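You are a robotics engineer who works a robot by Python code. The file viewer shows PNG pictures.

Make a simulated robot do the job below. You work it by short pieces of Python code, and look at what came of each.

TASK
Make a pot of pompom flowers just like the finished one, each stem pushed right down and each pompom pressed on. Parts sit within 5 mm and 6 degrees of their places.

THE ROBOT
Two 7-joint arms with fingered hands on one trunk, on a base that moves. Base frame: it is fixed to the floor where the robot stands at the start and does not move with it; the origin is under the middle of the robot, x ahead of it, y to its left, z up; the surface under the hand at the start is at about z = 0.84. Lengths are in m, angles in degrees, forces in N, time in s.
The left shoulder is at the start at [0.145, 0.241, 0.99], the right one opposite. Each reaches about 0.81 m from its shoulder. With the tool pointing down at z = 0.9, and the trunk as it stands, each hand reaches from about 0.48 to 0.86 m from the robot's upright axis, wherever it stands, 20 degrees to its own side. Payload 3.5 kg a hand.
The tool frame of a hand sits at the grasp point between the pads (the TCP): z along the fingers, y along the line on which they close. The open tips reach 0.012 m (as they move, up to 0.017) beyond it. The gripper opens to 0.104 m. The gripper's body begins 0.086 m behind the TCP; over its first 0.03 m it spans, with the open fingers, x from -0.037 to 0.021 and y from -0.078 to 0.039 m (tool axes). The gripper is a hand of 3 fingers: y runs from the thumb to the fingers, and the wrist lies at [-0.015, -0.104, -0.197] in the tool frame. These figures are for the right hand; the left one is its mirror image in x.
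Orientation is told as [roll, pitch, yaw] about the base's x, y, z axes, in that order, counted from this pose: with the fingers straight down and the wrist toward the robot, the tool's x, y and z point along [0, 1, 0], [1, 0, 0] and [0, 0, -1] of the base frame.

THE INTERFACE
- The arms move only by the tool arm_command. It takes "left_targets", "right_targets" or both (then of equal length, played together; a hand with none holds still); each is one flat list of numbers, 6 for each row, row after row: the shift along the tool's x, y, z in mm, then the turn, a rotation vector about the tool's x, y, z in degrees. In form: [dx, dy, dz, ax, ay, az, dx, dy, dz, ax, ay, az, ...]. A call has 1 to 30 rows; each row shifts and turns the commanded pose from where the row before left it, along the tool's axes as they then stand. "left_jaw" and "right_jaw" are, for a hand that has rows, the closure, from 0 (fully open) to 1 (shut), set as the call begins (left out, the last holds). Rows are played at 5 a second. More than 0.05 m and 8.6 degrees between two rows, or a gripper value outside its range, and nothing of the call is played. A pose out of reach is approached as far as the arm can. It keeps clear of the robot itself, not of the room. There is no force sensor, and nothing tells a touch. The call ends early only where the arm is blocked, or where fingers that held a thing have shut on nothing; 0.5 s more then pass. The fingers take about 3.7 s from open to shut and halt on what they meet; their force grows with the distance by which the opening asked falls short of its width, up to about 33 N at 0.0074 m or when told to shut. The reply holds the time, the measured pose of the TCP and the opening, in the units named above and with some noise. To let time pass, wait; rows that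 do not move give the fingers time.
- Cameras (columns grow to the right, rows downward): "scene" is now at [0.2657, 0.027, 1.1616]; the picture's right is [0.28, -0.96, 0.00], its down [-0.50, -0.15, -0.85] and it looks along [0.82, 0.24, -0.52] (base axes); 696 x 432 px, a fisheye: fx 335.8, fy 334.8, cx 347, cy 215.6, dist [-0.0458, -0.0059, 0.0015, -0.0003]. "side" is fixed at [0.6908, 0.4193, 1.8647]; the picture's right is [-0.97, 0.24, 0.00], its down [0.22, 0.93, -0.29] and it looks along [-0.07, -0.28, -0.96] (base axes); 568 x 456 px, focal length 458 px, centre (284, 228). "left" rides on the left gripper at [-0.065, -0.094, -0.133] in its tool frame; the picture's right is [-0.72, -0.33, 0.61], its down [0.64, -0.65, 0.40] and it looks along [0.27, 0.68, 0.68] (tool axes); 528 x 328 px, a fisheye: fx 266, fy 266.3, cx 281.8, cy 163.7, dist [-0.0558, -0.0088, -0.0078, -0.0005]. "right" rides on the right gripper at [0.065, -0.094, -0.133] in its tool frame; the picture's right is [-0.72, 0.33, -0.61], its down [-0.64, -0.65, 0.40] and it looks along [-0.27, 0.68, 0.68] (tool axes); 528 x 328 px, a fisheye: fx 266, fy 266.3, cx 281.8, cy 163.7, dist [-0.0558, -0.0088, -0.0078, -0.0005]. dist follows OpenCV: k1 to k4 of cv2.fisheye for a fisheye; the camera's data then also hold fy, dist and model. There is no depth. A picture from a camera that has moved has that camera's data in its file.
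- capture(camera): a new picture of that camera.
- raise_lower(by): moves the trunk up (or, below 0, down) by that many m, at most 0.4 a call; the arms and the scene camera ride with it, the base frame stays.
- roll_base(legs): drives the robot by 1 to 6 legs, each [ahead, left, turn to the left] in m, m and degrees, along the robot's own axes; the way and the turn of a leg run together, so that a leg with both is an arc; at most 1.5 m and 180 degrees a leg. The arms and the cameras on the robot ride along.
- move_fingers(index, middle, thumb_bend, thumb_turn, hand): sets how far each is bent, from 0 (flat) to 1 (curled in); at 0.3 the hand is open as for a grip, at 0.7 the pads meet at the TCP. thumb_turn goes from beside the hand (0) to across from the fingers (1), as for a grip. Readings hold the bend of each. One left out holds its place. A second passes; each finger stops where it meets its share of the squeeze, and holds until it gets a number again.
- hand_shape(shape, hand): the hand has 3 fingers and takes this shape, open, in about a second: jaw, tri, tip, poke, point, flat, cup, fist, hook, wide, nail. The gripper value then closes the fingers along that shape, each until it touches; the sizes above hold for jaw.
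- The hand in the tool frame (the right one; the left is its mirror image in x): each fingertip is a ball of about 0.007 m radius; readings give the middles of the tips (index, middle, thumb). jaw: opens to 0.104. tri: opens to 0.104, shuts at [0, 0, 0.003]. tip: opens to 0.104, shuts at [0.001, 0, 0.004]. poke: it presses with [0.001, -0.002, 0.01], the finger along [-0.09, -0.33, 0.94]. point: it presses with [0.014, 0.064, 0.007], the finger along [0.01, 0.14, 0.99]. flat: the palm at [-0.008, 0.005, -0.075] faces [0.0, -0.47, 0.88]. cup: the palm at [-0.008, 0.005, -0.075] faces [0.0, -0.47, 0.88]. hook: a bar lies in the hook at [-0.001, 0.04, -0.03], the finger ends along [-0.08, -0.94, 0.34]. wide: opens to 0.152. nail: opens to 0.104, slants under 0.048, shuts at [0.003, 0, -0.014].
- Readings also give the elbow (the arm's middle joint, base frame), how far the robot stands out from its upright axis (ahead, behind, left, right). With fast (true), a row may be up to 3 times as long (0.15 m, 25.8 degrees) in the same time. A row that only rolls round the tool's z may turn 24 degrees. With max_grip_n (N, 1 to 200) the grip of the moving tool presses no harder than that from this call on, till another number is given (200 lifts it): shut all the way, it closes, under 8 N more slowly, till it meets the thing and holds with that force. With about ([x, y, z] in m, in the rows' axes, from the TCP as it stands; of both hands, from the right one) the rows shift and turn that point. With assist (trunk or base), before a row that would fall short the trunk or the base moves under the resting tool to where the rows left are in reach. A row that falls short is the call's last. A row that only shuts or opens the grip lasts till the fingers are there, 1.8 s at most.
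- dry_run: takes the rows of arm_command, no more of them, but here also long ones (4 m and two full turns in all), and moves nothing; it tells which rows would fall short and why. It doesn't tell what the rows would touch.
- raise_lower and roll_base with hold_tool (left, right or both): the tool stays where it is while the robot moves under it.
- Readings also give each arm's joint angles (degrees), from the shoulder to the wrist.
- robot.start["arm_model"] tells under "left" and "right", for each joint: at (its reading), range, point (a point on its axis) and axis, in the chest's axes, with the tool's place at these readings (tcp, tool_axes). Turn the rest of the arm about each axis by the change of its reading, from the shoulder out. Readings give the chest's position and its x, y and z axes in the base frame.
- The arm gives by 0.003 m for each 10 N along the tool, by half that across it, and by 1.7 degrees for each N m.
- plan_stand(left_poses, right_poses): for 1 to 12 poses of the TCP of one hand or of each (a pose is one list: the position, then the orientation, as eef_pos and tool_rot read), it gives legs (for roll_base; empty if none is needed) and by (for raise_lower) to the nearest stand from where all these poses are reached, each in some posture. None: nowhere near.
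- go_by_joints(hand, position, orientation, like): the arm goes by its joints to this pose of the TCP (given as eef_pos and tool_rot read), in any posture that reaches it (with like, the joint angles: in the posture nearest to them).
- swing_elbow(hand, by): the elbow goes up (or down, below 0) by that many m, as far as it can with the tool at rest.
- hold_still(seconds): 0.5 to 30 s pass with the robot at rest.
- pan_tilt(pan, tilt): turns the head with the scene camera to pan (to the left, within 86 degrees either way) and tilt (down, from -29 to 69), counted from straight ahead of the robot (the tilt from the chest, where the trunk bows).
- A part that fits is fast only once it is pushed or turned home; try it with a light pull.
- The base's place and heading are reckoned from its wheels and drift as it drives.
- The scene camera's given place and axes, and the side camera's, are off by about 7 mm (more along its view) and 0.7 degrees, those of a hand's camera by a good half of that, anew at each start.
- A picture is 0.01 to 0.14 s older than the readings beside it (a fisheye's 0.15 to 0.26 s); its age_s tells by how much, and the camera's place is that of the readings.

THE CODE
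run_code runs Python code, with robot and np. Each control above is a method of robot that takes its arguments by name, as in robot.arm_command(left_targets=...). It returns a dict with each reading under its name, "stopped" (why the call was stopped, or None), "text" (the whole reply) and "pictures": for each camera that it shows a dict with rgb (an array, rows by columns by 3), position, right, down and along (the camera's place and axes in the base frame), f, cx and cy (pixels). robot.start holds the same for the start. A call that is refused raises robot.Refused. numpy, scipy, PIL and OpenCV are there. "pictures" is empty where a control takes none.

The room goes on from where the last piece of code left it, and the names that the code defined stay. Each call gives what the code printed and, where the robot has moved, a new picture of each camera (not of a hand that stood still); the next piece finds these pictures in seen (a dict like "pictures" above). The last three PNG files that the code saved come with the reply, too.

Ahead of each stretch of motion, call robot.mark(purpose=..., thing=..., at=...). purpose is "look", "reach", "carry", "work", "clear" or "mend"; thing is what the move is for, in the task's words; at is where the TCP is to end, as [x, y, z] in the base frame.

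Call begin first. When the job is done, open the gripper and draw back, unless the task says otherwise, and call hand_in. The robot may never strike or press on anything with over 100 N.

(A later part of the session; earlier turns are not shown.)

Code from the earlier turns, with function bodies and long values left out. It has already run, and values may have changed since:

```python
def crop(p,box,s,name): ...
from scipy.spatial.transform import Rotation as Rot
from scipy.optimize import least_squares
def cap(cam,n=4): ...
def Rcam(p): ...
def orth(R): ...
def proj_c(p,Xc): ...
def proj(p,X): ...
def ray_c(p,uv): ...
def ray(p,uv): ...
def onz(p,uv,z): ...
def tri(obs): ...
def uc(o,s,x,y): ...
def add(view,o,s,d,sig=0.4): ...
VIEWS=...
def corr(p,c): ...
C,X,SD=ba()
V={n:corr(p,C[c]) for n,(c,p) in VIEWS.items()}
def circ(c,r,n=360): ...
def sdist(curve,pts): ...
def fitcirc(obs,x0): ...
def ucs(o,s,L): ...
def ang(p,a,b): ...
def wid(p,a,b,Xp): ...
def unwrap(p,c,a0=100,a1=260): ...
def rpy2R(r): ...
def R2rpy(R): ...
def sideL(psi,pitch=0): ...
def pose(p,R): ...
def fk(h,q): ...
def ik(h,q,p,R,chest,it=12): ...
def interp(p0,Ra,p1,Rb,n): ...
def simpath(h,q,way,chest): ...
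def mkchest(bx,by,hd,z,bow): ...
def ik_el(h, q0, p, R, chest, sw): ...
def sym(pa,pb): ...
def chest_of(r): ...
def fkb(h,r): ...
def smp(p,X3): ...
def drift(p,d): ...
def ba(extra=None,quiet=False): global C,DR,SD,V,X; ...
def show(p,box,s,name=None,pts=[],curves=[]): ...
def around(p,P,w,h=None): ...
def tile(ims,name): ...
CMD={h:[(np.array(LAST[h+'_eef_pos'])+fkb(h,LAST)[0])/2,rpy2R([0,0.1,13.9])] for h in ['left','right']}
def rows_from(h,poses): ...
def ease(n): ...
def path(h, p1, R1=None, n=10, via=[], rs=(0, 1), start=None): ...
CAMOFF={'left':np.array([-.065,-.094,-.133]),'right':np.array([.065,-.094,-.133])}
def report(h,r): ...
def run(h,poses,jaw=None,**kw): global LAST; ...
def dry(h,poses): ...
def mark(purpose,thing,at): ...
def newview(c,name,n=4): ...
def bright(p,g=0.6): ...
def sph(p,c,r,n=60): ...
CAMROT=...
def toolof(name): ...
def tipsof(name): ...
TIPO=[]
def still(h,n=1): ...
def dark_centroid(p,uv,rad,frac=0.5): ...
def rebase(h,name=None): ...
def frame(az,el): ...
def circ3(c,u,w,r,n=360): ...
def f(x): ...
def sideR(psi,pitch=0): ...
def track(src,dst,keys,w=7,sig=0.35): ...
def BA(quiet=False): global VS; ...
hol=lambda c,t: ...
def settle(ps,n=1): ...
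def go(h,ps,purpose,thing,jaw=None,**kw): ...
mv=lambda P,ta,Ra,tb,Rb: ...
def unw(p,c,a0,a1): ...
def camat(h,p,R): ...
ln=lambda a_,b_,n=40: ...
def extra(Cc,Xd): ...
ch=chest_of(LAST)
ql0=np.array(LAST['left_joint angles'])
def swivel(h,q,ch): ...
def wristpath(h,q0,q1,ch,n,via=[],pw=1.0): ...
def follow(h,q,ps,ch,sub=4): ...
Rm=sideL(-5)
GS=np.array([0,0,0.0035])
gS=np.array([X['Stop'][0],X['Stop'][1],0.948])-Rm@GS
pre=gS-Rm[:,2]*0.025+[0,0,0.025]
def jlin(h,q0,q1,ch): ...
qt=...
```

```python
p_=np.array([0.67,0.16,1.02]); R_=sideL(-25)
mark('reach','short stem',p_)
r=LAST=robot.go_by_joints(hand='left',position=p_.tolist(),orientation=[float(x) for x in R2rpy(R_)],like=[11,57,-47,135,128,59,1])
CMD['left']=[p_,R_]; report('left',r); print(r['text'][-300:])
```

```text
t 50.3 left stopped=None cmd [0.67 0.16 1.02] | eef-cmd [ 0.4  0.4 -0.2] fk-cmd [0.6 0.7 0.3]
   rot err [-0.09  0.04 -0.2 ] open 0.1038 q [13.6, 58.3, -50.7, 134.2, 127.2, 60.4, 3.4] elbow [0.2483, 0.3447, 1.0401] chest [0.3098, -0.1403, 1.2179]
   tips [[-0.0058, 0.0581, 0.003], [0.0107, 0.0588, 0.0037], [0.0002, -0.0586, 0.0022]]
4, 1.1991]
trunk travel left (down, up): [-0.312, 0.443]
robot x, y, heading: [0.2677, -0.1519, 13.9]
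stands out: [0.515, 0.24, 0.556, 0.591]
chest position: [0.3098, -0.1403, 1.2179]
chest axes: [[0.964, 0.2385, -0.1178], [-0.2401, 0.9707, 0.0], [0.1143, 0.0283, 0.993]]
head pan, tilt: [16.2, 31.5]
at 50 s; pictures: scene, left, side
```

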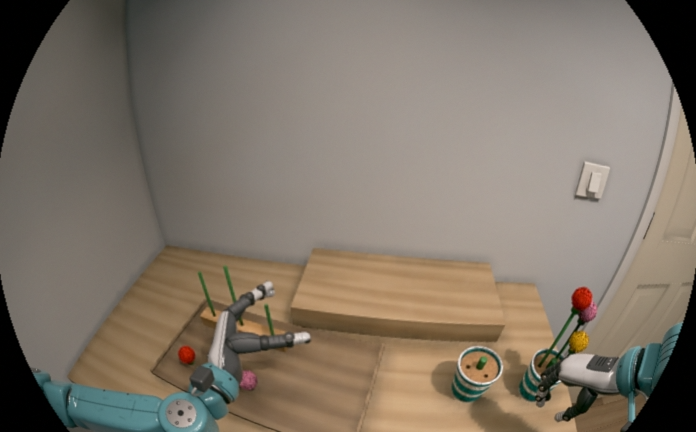

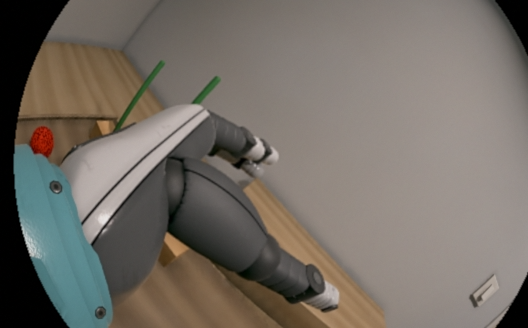

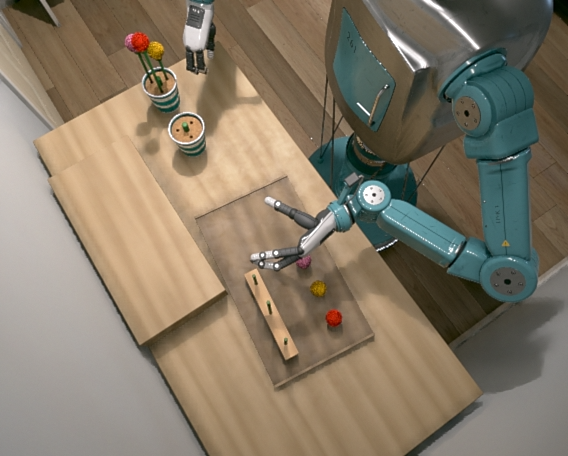

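```python
pre=gS-Rm[:,2]*0.014
r=go('left',settle(path('left',pre,Rm,15,via=[pre-Rm[:,2]*0.025+[0,0,0.01]],rs=(0,0.9))),'reach','short stem',jaw=0.8,max_grip_n=6)
l=newview('left','left20'); s=newview('side','side20'); sc=newview('scene','scene20')
T=tipsof('left20'); st=[X[k] for k in X if k not in('h1','h2','h3','peg')]
show(bright(l,.8),(150,20,400,328),4,'a.png',pts=st,curves=[sph(l,c,.007,40) for c in T]+[ln(X['Sb'],X['Stop'])])
tile([show(q,around(q,gS,25),14,pts=st,curves=[sph(q,c,.007,30) for c in T]) for q in (s,sc)],'b.png')
```

```text
t 53.5 left stopped=None cmd [0.6886 0.2347 0.948 ] | eef-cmd [1.3 0.  0.6] fk-cmd [ 1.3 -0.3 -0.6]
   rot err [ 0.01  0.1  -0.1 ] open 0.0212 q [11.8, 46.2, -48.7, 115.7, 120.2, 70.3, 8.4] elbow [0.2604, 0.3044, 0.9943] chest [0.31, -0.1403, 1.2179]
   tips [[-0.0055, 0.0169, 0.0036], [0.011, 0.0176, 0.0048], [0.0004, -0.0184, 0.0028]]
left20 cam-cmd [-0.6 -0.6 -0.7]
at 54 s; pictures: scene, left, side, a.png, b.png
```

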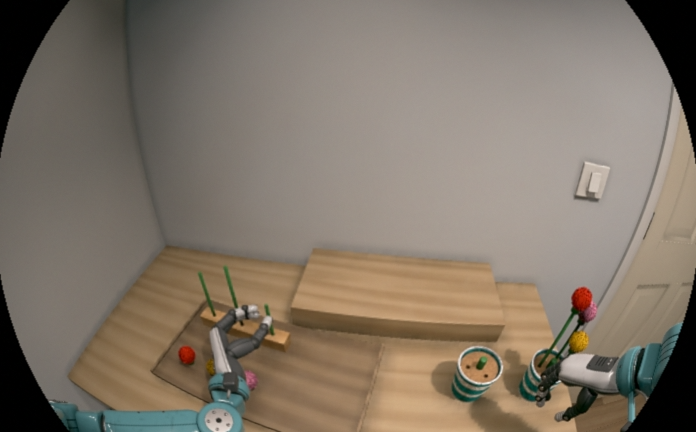

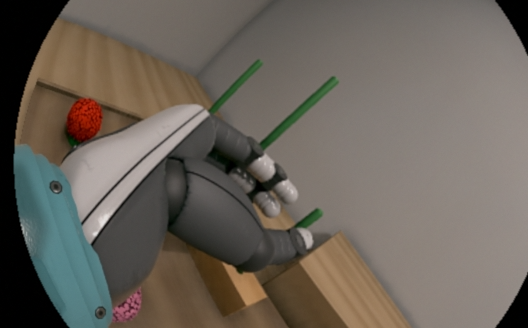

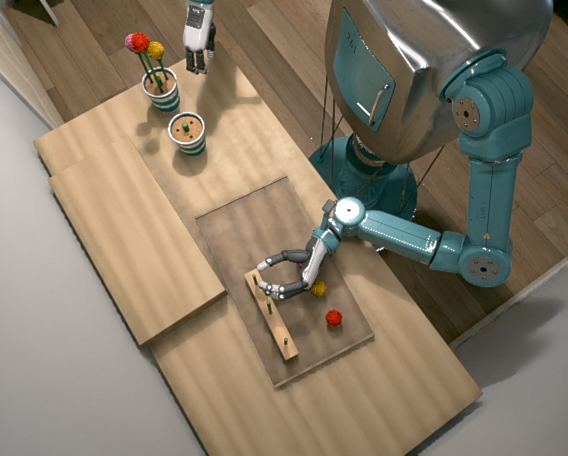

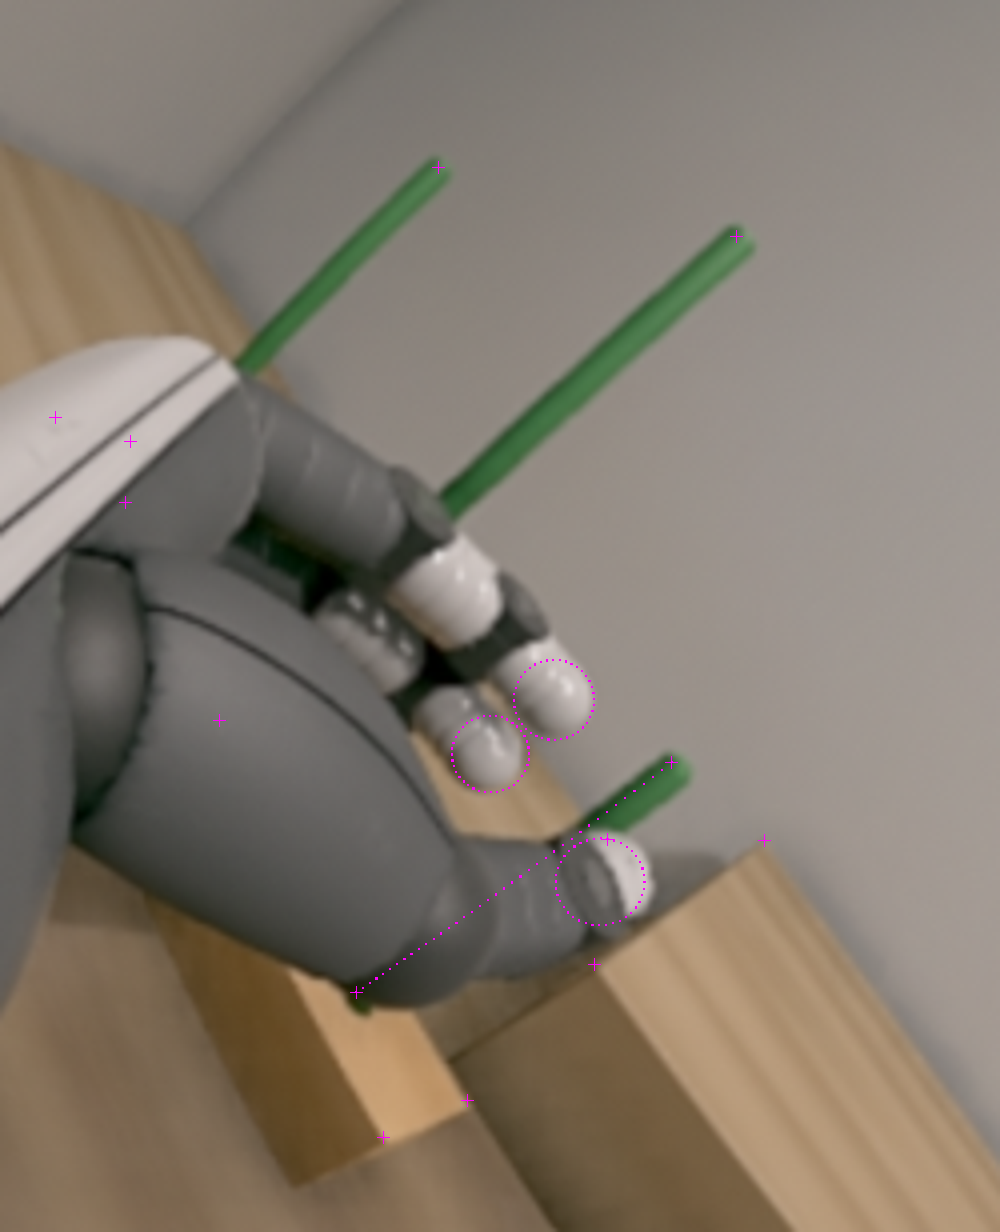

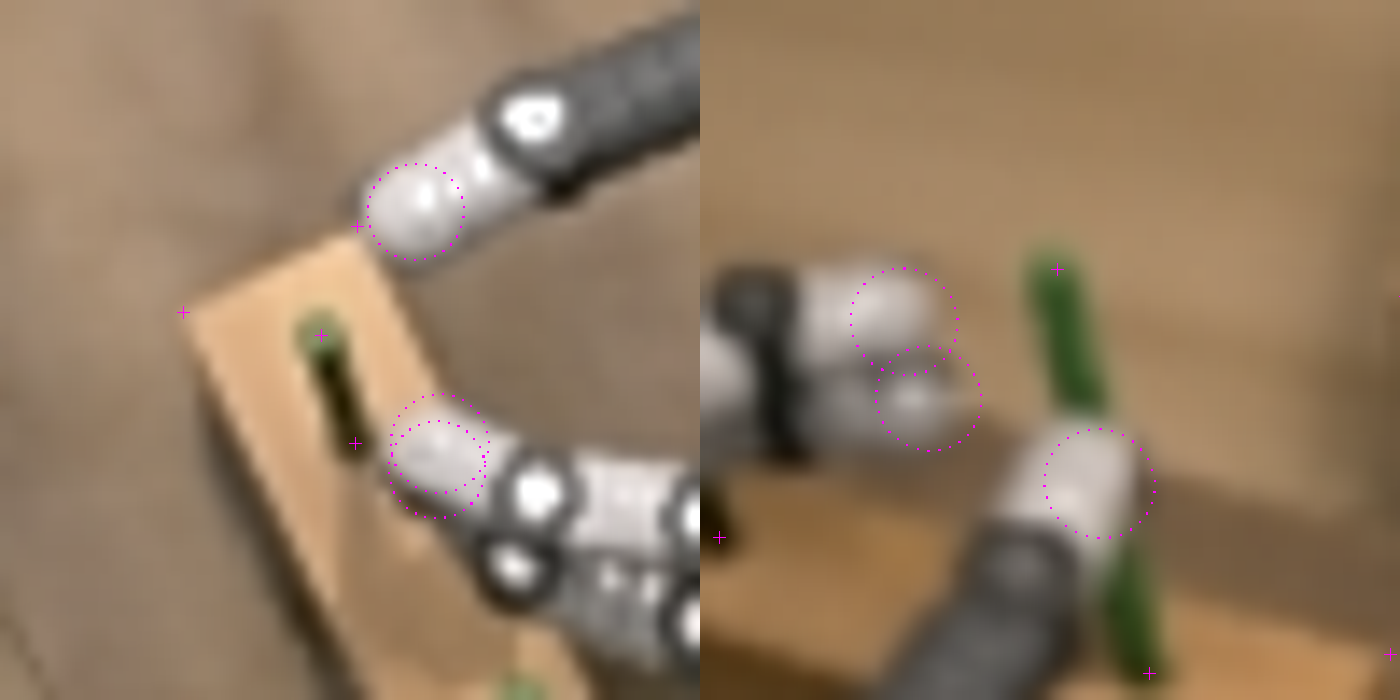

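```python
add('left20',(150,20),4,dict(Stop=(677,767),Ltop=(742,237),Mtop=(441,167),rk1=(386,1145),rk2=(471,1106),ri1=(596,970),ri2=(766,846)),0.35)
for T_,xy in zip(T,[(555,700),(490,754),(605,878)]): TIPO.append(('left',VIEWS['left20'][1],T_,uc((150,20),4,*xy),1.0))
BA()
def truetool(name):
    h,p=VIEWS[name]; q=V[name]; c=C[h]; Rn=orth(Rcam(q))@Rot.from_rotvec(-c[3:]).as_matrix(); R=Rn@CAMROT[h].T
    return q['position']-Rn@c[:3]-R@CAMOFF[h],R
t,R=truetool('left20'); print('tool',t.round(4),CMD['left'][0].round(4))
def on_stem(k,z): 
    b,tp=X[k+'b'],X[k+'top']; return b+(tp-b)*(z-b[2])/(tp[2]-b[2])
for k in ['Sb','Stop','Mb','Mtop','Lb','Ltop','HS','HM','HL','pink','yel','red']: print(k,X[k].round(4))
GS=np.array([0,-0.0008,0.0033])
d=on_stem('S',0.9485)-Rm@GS-t; print('step',d)
r=go('left',path('left',CMD['left'][0]+d,Rm,4),'reach','short stem',jaw=0.87)
r=run('left',still('left',1),jaw=1.0,max_grip_n=6)
r=run('left',still('left',2))
l=newview('left','left21'); s=newview('side','side21'); T=tipsof('left21')
tile([show(bright(l,.8),(205,170,335,300),6,curves=[sph(l,c,.007,40) for c in T]+[ln(X['Sb'],X['Stop'])]),show(s,around(s,gS,25),14,pts=st)],'a.png')
```

```text
rms 0.53 drift [-0.  -0.1 -1.2]
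scene [ 2.  -5.5  8.4] [ 0.19  1.05 -0.15] sd [1.  0.8 0.8] [0.1  0.11 0.07]
side [2.1 2.7 2.6] [ 0.18 -0.01 -0.38] sd [2.3 2.4 1.9] [0.14 0.13 0.11]
left [-0.4 -0.1  0.6] [ 0.07  0.22 -0.01] sd [0.5 0.5 1. ] [0.1  0.11 0.09]
right [ 4.3 -0.4  7.1] [-0.25  0.12  0.13] sd [0.6 0.7 1.1] [0.13 0.12 0.1 ]
  outlier ri3 right0 [0.5 1.9]
tool [0.6882 0.2346 0.9472] [0.6886 0.2347 0.948 ]
Sb [0.7061 0.2329 0.8778]
Stop [0.7061 0.2326 0.9616]
Mb [0.6734 0.3697 0.8779]
Mtop [0.6733 0.3691 0.9964]
Lb [0.6896 0.3011 0.878 ]
Ltop [0.6898 0.3009 1.0317]
HS [ 0.7717 -0.1615  0.9196]
HM [ 0.806  -0.1491  0.9196]
HL [ 0.7786 -0.1253  0.9196]
pink [0.5944 0.2054 0.8746]
yel [0.5778 0.2739 0.8745]
red [0.5613 0.3422 0.8746]
step [ 0.01467138 -0.0008275   0.00126719]
t 54.8 left stopped=None cmd [0.7033 0.2338 0.9493] | eef-cmd [-0.5  0.3 -0.4] fk-cmd [ 0.8  0.3 -0.8]
   rot err [0.01 0.1  0.  ] open 0.0159 q [13.9, 44.5, -48.5, 113.8, 121.4, 69.2, 7.2] elbow [0.271, 0.2987, 0.9891] chest [0.3099, -0.1403, 1.2179]
   tips [[-0.0059, 0.0139, 0.0038], [0.0109, 0.0154, 0.004], [-0.0001, -0.0121, 0.0018]]
t 56.3 left stopped=None cmd [0.7033 0.2338 0.9493] | eef-cmd [-0.7  0.3 -0.1] fk-cmd [ 0.7  0.9 -0.7]
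   rot err [0.01 0.1  0.  ] open 0.0016 q [13.9, 44.6, -48.5, 113.8, 121.4, 69.2, 7.2] elbow [0.271, 0.2987, 0.9891] chest [0.3099, -0.1403, 1.2179]
   tips [[-0.0054, 0.008, 0.0051], [0.0112, 0.0088, 0.0041], [-0.0002, -0.0099, 0.0031]]
t 56.7 left stopped=None cmd [0.7033 0.2338 0.9493] | eef-cmd [-0.6  0.2 -0.2] fk-cmd [ 0.7  0.9 -0.7]
   rot err [-0.09  0.11 -0.  ] open 0.0014 q [13.9, 44.6, -48.5, 113.8, 121.4, 69.2, 7.2] elbow [0.271, 0.2987, 0.9891] chest [0.3099, -0.1403, 1.2179]
   tips [[-0.0065, 0.0067, 0.0049], [0.0112, 0.0088, 0.0041], [-0.0002, -0.0099, 0.0031]]
left21 cam-cmd [-0.3  0.9 -0.6]
at 57 s; pictures: scene, left, side, a.png
```

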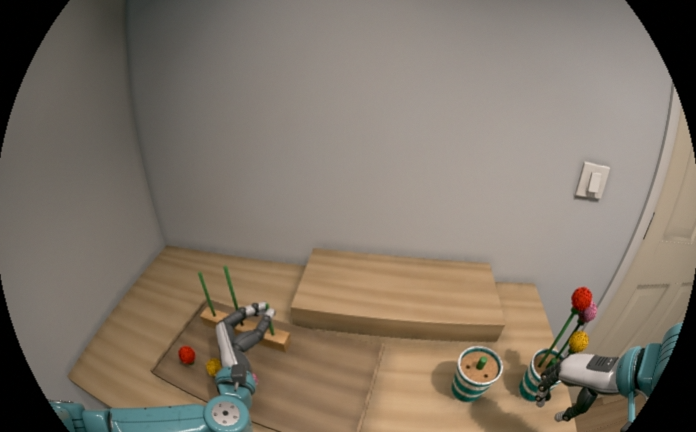

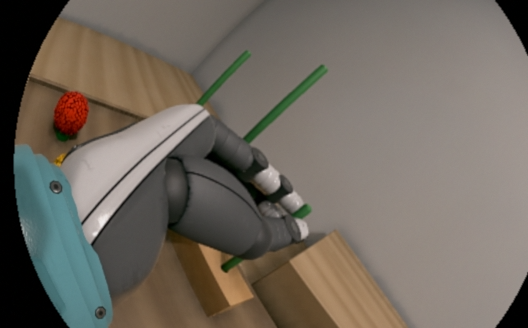

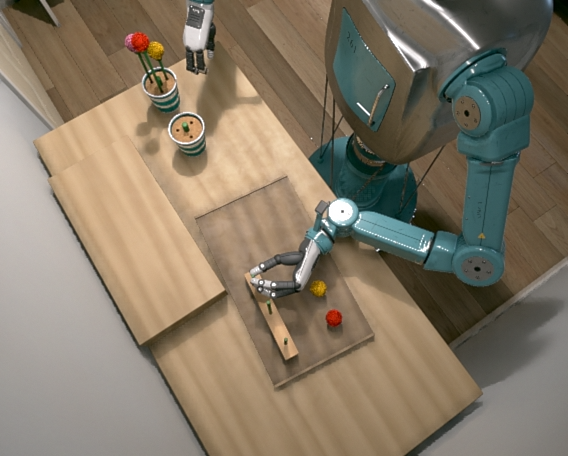

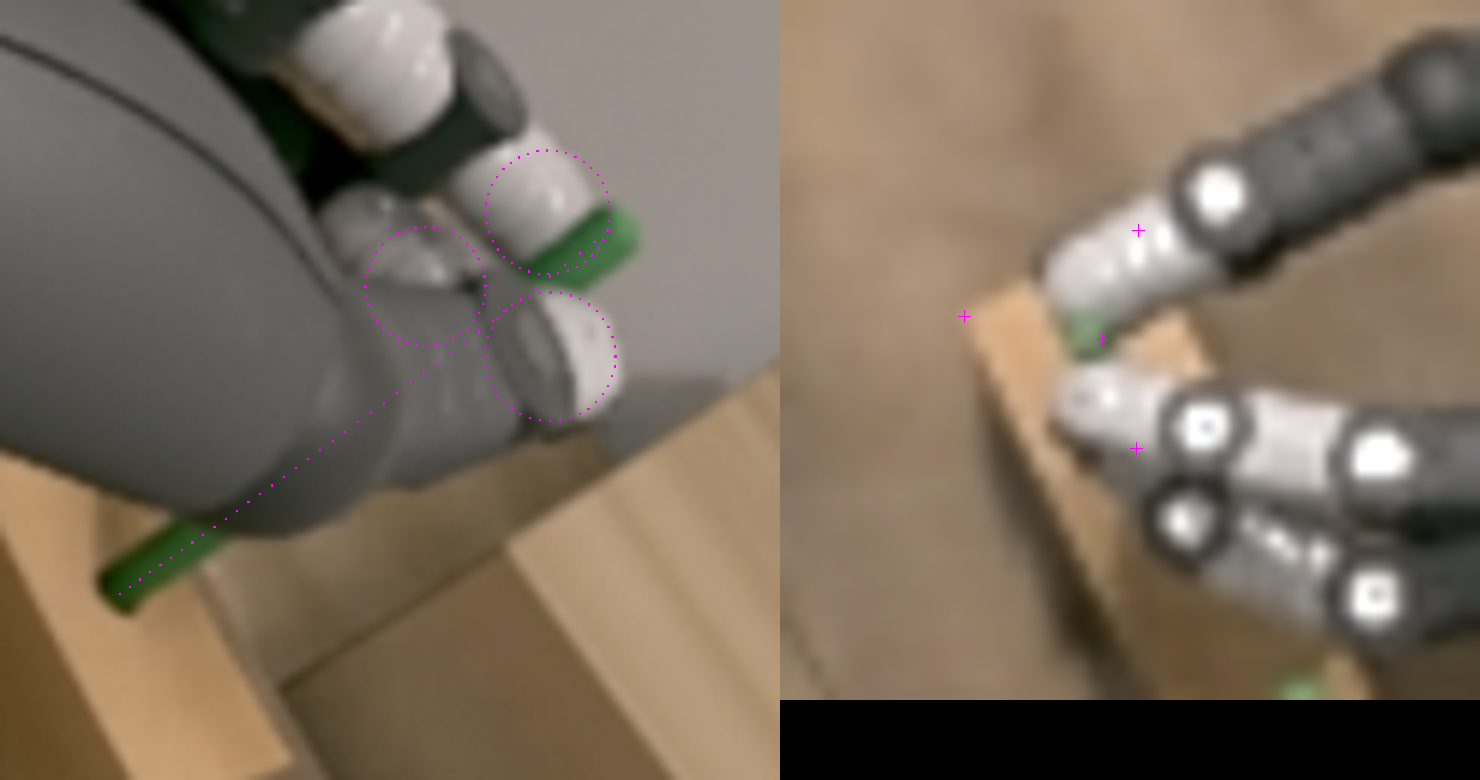

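```python
r=go('left',settle(path('left',CMD['left'][0]+[0,0,0.014],Rm,4)),'carry','short stem')
l=newview('left','left22'); s=newview('side','side22'); T=tipsof('left22')
tile([show(bright(l,.8),(205,170,335,300),6,curves=[sph(l,c,.007,40) for c in T]+[ln(X['Sb'],X['Stop']+[0,0,.014])]),show(s,around(s,gS,25),14,pts=[X['Stop']+[0,0,.014]],curves=[sph(s,c,.007,40) for c in T])],'a.png')
```

```text
t 57.9 left stopped=None cmd [0.7033 0.2338 0.9633] | eef-cmd [-0.2 -1.7  0.4] fk-cmd [ 0.5  0.1 -0.4]
   rot err [-0.09  0.11 -0.1 ] open 0.0013 q [14.1, 45.4, -47.6, 116.7, 123.4, 69.9, 4.6] elbow [0.2685, 0.3031, 0.9907] chest [0.31, -0.1403, 1.2179]
   tips [[-0.0065, 0.0067, 0.0049], [0.0112, 0.0088, 0.0041], [-0.0002, -0.0099, 0.0031]]
left22 cam-cmd [-0.9 -1.   0.8]
at 58 s; pictures: scene, left, side, a.png
```

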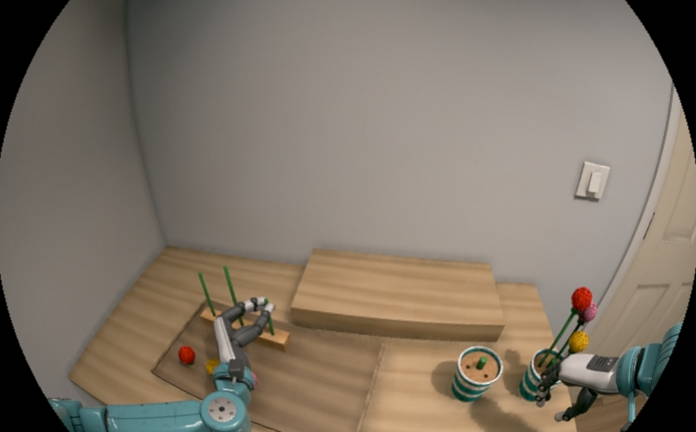

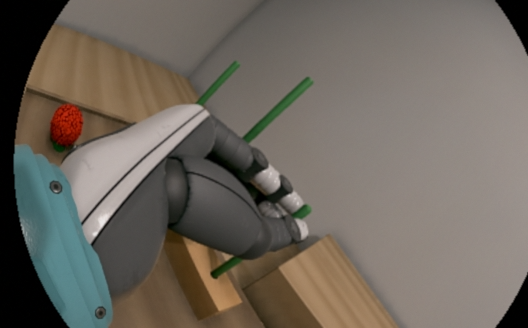

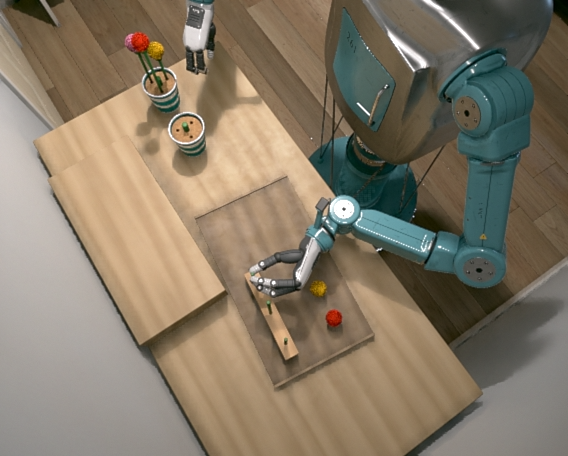

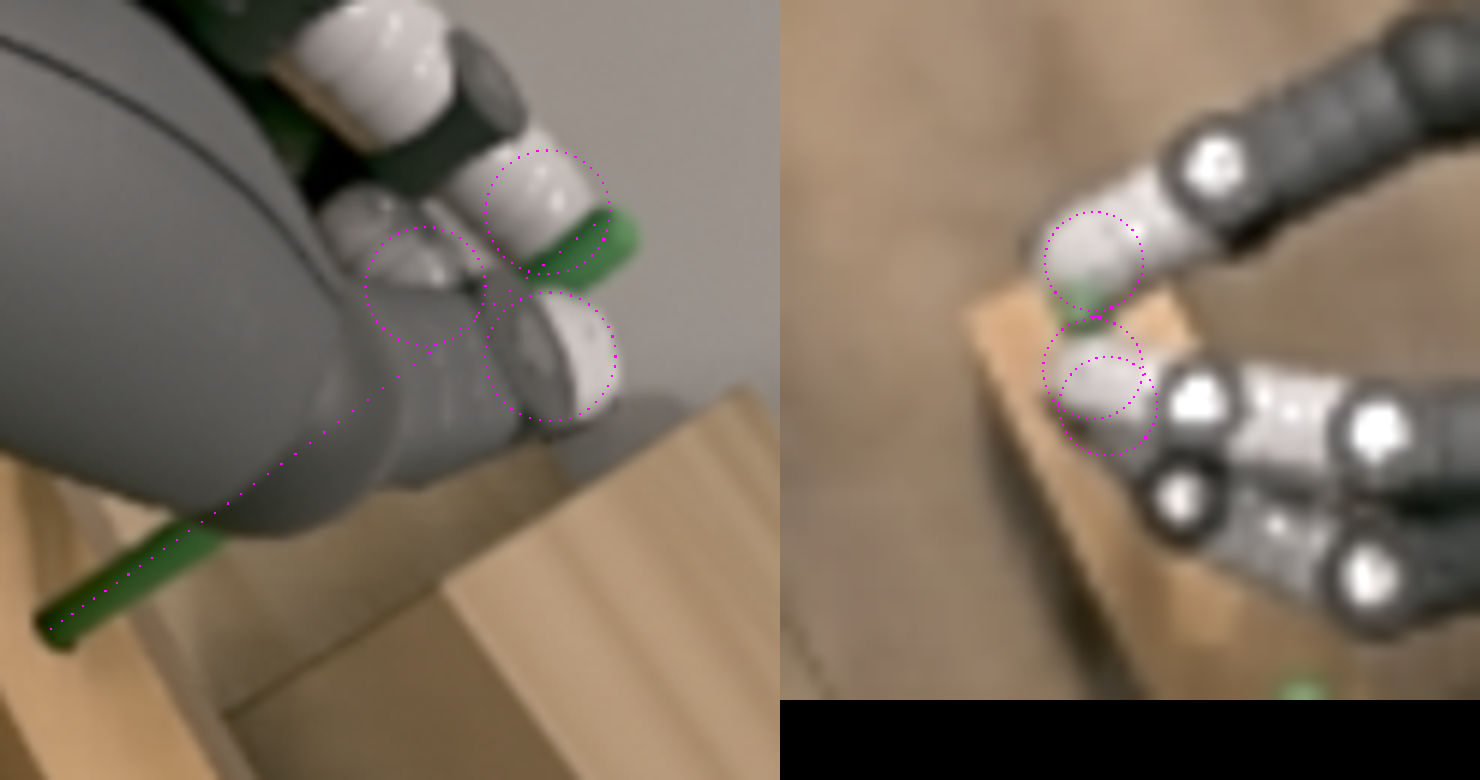

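```python
from scipy.ndimage import map_coordinates
def gray(p): 
    im=p.get('rgbf',p['rgb']).astype(float); return im@[0.299,0.587,0.114]
def stem_edges(p,P0_,P1_,rad=0.003,step=0.002,search=4):
    # centre points of the stem's image between two 3D points
    g=gray(p); im=p.get('rgbf',p['rgb']).astype(float); gr=(im[...,1]-im[...,0])/(im[...,1]+im[...,0]+10)
    n=max(2,int(np.linalg.norm(P1_-P0_)/step)); Ps=np.linspace(P0_,P1_,n); uv=proj(p,Ps); tg=proj(p,Ps+(P1_-P0_)*1e-3)-uv; tg/=np.linalg.norm(tg,axis=1,keepdims=True); out=[]
    for P,c,t in zip(Ps,uv,tg):
        nr=np.array([-t[1],t[0]]); side=np.cross(P1_-P0_,P-p['position']); side/=np.linalg.norm(side); hw=abs((proj(p,P+side*rad)[0]-c)@nr)
        if not(6<c[0]<g.shape[1]-6 and 4<c[1]<g.shape[0]-4): continue
        s=np.arange(-(hw+search+3),hw+search+3,0.1); pts=c+s[:,None]*nr
        f=lambda I:np.mean([map_coordinates(I,[pts[:,1]+k*t[1],pts[:,0]+k*t[0]],order=1,mode='nearest') for k in(-1,-.5,0,.5,1)],0)
        G_,Y=f(gr),f(g); box=np.convolve(G_,np.ones(int(20*hw))/int(20*hw),'same'); box[np.abs(s)>search]=-9; i=np.argmax(box)
        if box[i]<0.06: continue
        s0=s[i]
        if np.interp(s0-hw-2.5,s,G_)>0.04 or np.interp(s0+hw+2.5,s,G_)>0.04: continue
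        dY=np.gradient(Y); e=[]
        for sg in(-1,1):
            c0=s0+sg*hw
            for _ in range(3):
                w_=np.clip(sg*dY,0,None)**2*np.clip(1.9-np.abs(s-c0),0,0.4); 
                if w_.sum()<1e-9: break
                c0=(w_*s).sum()/w_.sum()
            e.append((c0,sg*(np.interp(c0+1.2,s,Y)-np.interp(c0-1.2,s,Y))))
        wd=e[1][0]-e[0][0]
        if min(e[0][1],e[1][1])<7 or abs(wd-2*hw)>1.6: continue
        out.append(np.r_[c+nr*(e[0][0]+e[1][0])/2,wd/(2*hw)*2*rad*1e3,P[2]])
    return np.array(out).reshape(-1,4)
def line_res(p,uv,P,d):
    r_=ray(p,uv); nn=np.cross(P-p['position'],d); nn/=np.linalg.norm(nn); return (r_@nn)*p['f']
def fit_line(views,Pa,Pb,zref,pri=None,search=4):
    # views: (picture, zmin, zmax, sigma); line given as xy at zref and slopes
    d=(Pb-Pa)/(Pb-Pa)[2]; at=lambda z:Pa+d*(z-Pa[2]); D=[(p,stem_edges(p,at(z0),at(z1),search=search),sg) for p,z0,z1,sg in views]
    x0=np.r_[at(zref)[:2],d[:2]]
    def f(x):
        P=np.r_[x[:2],zref]; dd=np.r_[x[2:],1]; r_=[line_res(p,e[:,:2],P,dd)/sg for p,e,sg in D if len(e)]+[(x-x0)/[.01,.01,.1,.1]]
        if pri: r_.append(pri(P,dd))
        return np.concatenate(r_)
    so=least_squares(f,x0,x_scale=[.001,.001,.01,.01],loss='soft_l1'); P=np.r_[so.x[:2],zref]; dd=np.r_[so.x[2:],1]
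    print('  line',P.round(4),'tilt',np.degrees(dd[:2]).round(2),[(len(e),round(float(np.median(e[:,2])),1),round(float(np.mean(line_res(p,e[:,:2],P,dd))),2),round(float(np.std(line_res(p,e[:,:2],P,dd))),2)) if len(e) else None for p,e,sg in D])
    return P,dd,D
r=go('left',settle(path('left',CMD['left'][0]+[0,0,0.026],Rm,5)),'carry','short stem')
l=newview('left','left23'); s=newview('side','side23'); sc=newview('scene','scene23'); T=tipsof('left23')
cv=[ln(X['Sb']+[0,0,.01],X['Stop']+[0,0,.04],24)]
tile([show(bright(l,.8),(165,180,325,320),6,curves=cv),show(bright(sc,.8),around(sc,gS,22,32),12,curves=cv)],'a.png')
```

```text
t 59.3 left stopped=None cmd [0.7033 0.2338 0.9893] | eef-cmd [0.6 1.1 0.5] fk-cmd [-1.4  1.  -0.4]
   rot err [-0.09  0.11 -0.  ] open 0.0013 q [15.8, 47.6, -47.1, 121.5, 127.3, 71.9, 1.1] elbow [0.2727, 0.3118, 0.9996] chest [0.3084, -0.1405, 1.2165]
   tips [[-0.0065, 0.0067, 0.0049], [0.0112, 0.0088, 0.0041], [-0.0002, -0.0099, 0.0031]]
left23 cam-cmd [-0.3  0.5 -0.6]
at 59 s; pictures: scene, left, side, a.png
```

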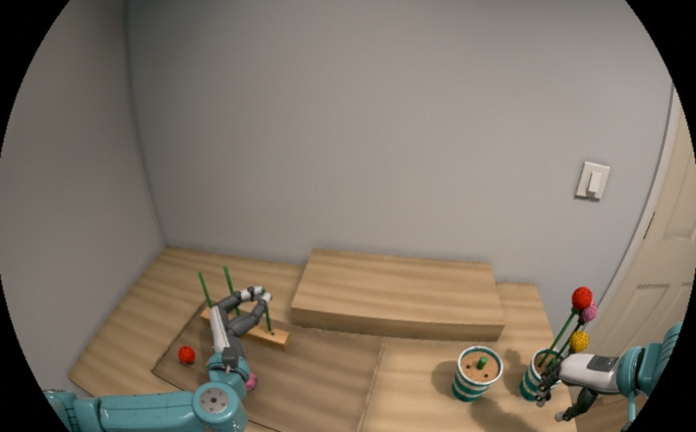

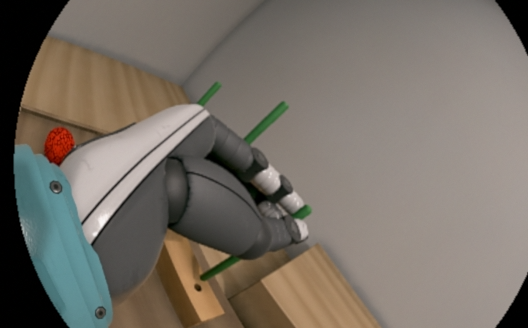

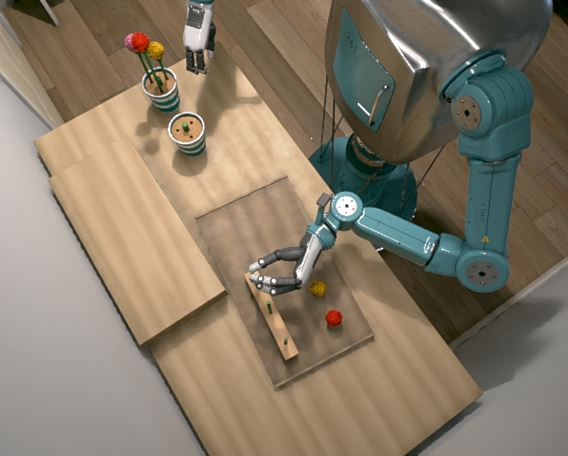

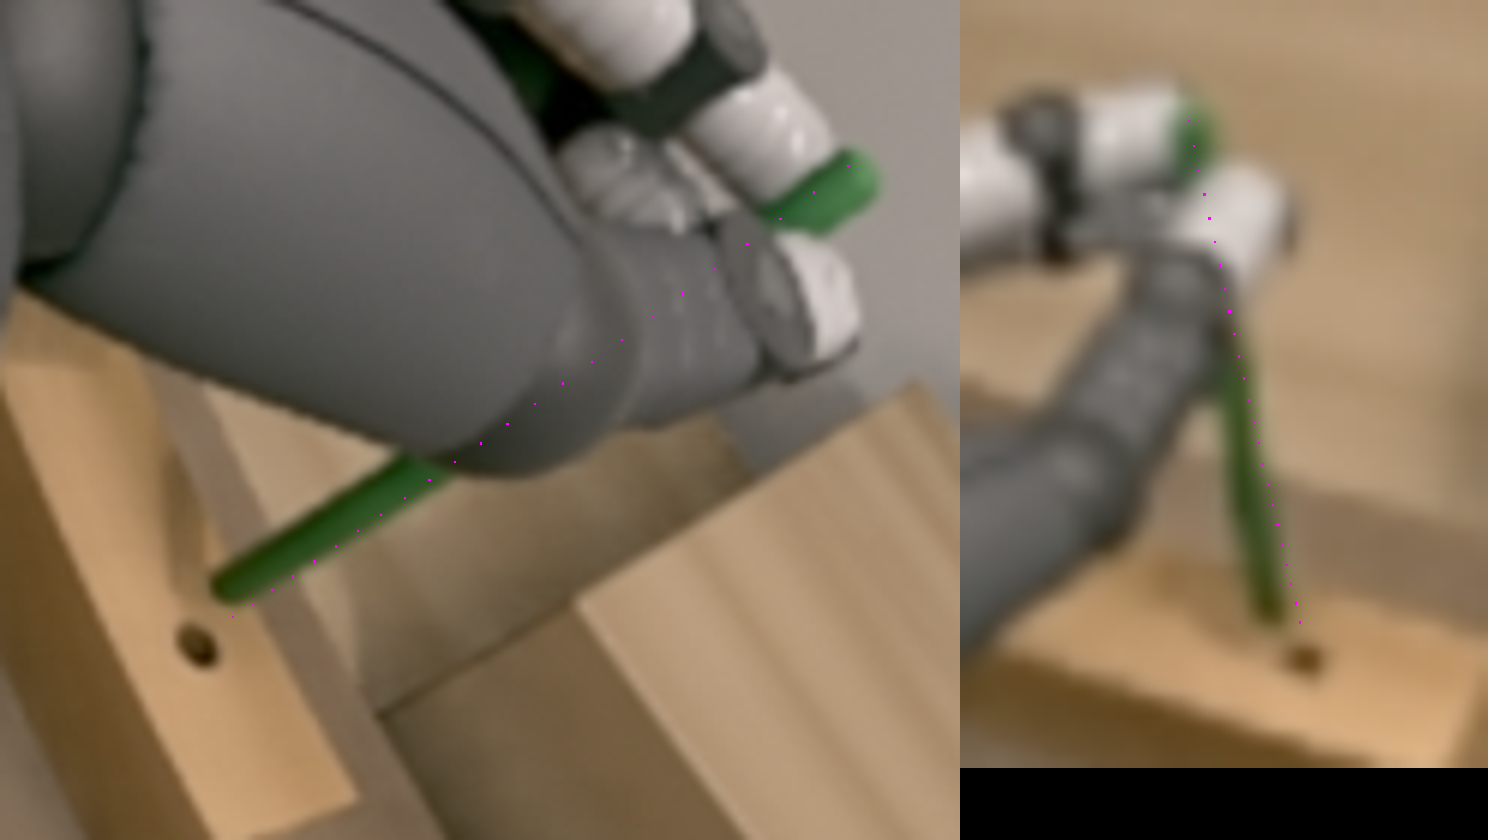

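```python
t,R=toolof('left23')
def f(x):
    return np.r_[(proj(l,x[:3])[0]-uc((165,180),6,863,173))/.3,(proj(l,x[3:])[0]-uc((165,180),6,228,589))/.3,(proj(sc,x[3:])[0]-proj(sc,X['Sb'])[0]-(np.array([309,613])-[345,660])/12)/.4,(R.T@(x[:3]-t)-[-0.013,-0.0008,0.005])/.0008]
so=least_squares(f,np.r_[X['Stop']+[0,0,.04],X['Sb']+[0,0,.013]],x_scale=.001); top_t,bot_t=(so.x.reshape(2,3)-t)@R
print(top_t,bot_t,np.linalg.norm(top_t-bot_t),so.fun.round(1))
def upright(Rn,d_tool):
    d=Rn@d_tool; d=d/np.linalg.norm(d); ax=np.cross(d,[0,0,1]); return Rot.from_rotvec(ax/np.linalg.norm(ax)*np.arccos(d[2])).as_matrix()@Rn
Rs=upright(sideL(-50),top_t-bot_t); pp=X['HS']+[0,0,0.016]-Rs@bot_t; p0=CMD['left'][0]
ps=path('left',pp,Rs,20,via=[p0+[0,-0.03,0.08],pp+[-0.005,0.02,0.05]],rs=(0.05,0.9))
print(np.array([p+R_@bot_t for p,R_ in ps])[1::2].round(3))
r=go('left',settle(ps),'carry','short stem')
l=newview('left','left24'); s=newview('side','side24'); sc=newview('scene','scene24'); v=newview('right','right24')
PH=lambda:[X[k] for k in ['HL','HS','HM','peg2']]
cv=[ln(X['HS'],X['HS']+[0,0,.12],25)]
bl=around(l,X['peg2']-[0,0,.015],55,45); print(bl)
show(bright(l,.8),bl,10,'a.png',pts=PH(),curves=cv); show(bright(v,.8),(250,40,380,155),9,'b.png',pts=PH(),curves=cv)
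tile([show(q,around(q,X['HS']+[0,0,.04],35),9,pts=PH(),curves=cv) for q in (s,sc)],'c.png')
```

```text
[-0.01315791 -0.0013995   0.00545765] [ 0.09653761  0.0013668  -0.00043546] 0.10988852599768373 [-0.2 -0.2 -0.   0.1 -0.1 -0.2 -0.2 -0.7  0.6]
[[ 0.704  0.225  0.908]
 [ 0.708  0.198  0.927]
 [ 0.715  0.155  0.943]
 [ 0.724  0.102  0.955]
 [ 0.735  0.042  0.962]
 [ 0.745 -0.017  0.965]
 [ 0.755 -0.072  0.964]
 [ 0.763 -0.117  0.958]
 [ 0.769 -0.148  0.948]
 [ 0.772 -0.161  0.936]]
t 63.6 left stopped=None cmd [ 0.7694 -0.1572  1.032 ] | eef-cmd [-0.3  0.6  0.3] fk-cmd [-0.4  0.5 -0. ]
   rot err [0.08 0.02 0.04] open 0.0014 q [35.8, 9.6, -68.4, 105.8, 133.8, 49.5, -17.1] elbow [0.4172, 0.1575, 0.9584] chest [0.309, -0.1405, 1.2173]
   tips [[-0.0066, 0.0072, 0.0045], [0.0112, 0.0088, 0.0041], [-0.0002, -0.0099, 0.0031]]
left24 cam-cmd [-1.   0.3  1. ]
right24 cam-cmd [-0.7  0.6  1.3]
[137, 214, 247, 304]
at 64 s; pictures: scene, left, side, a.png, b.png, c.png
```

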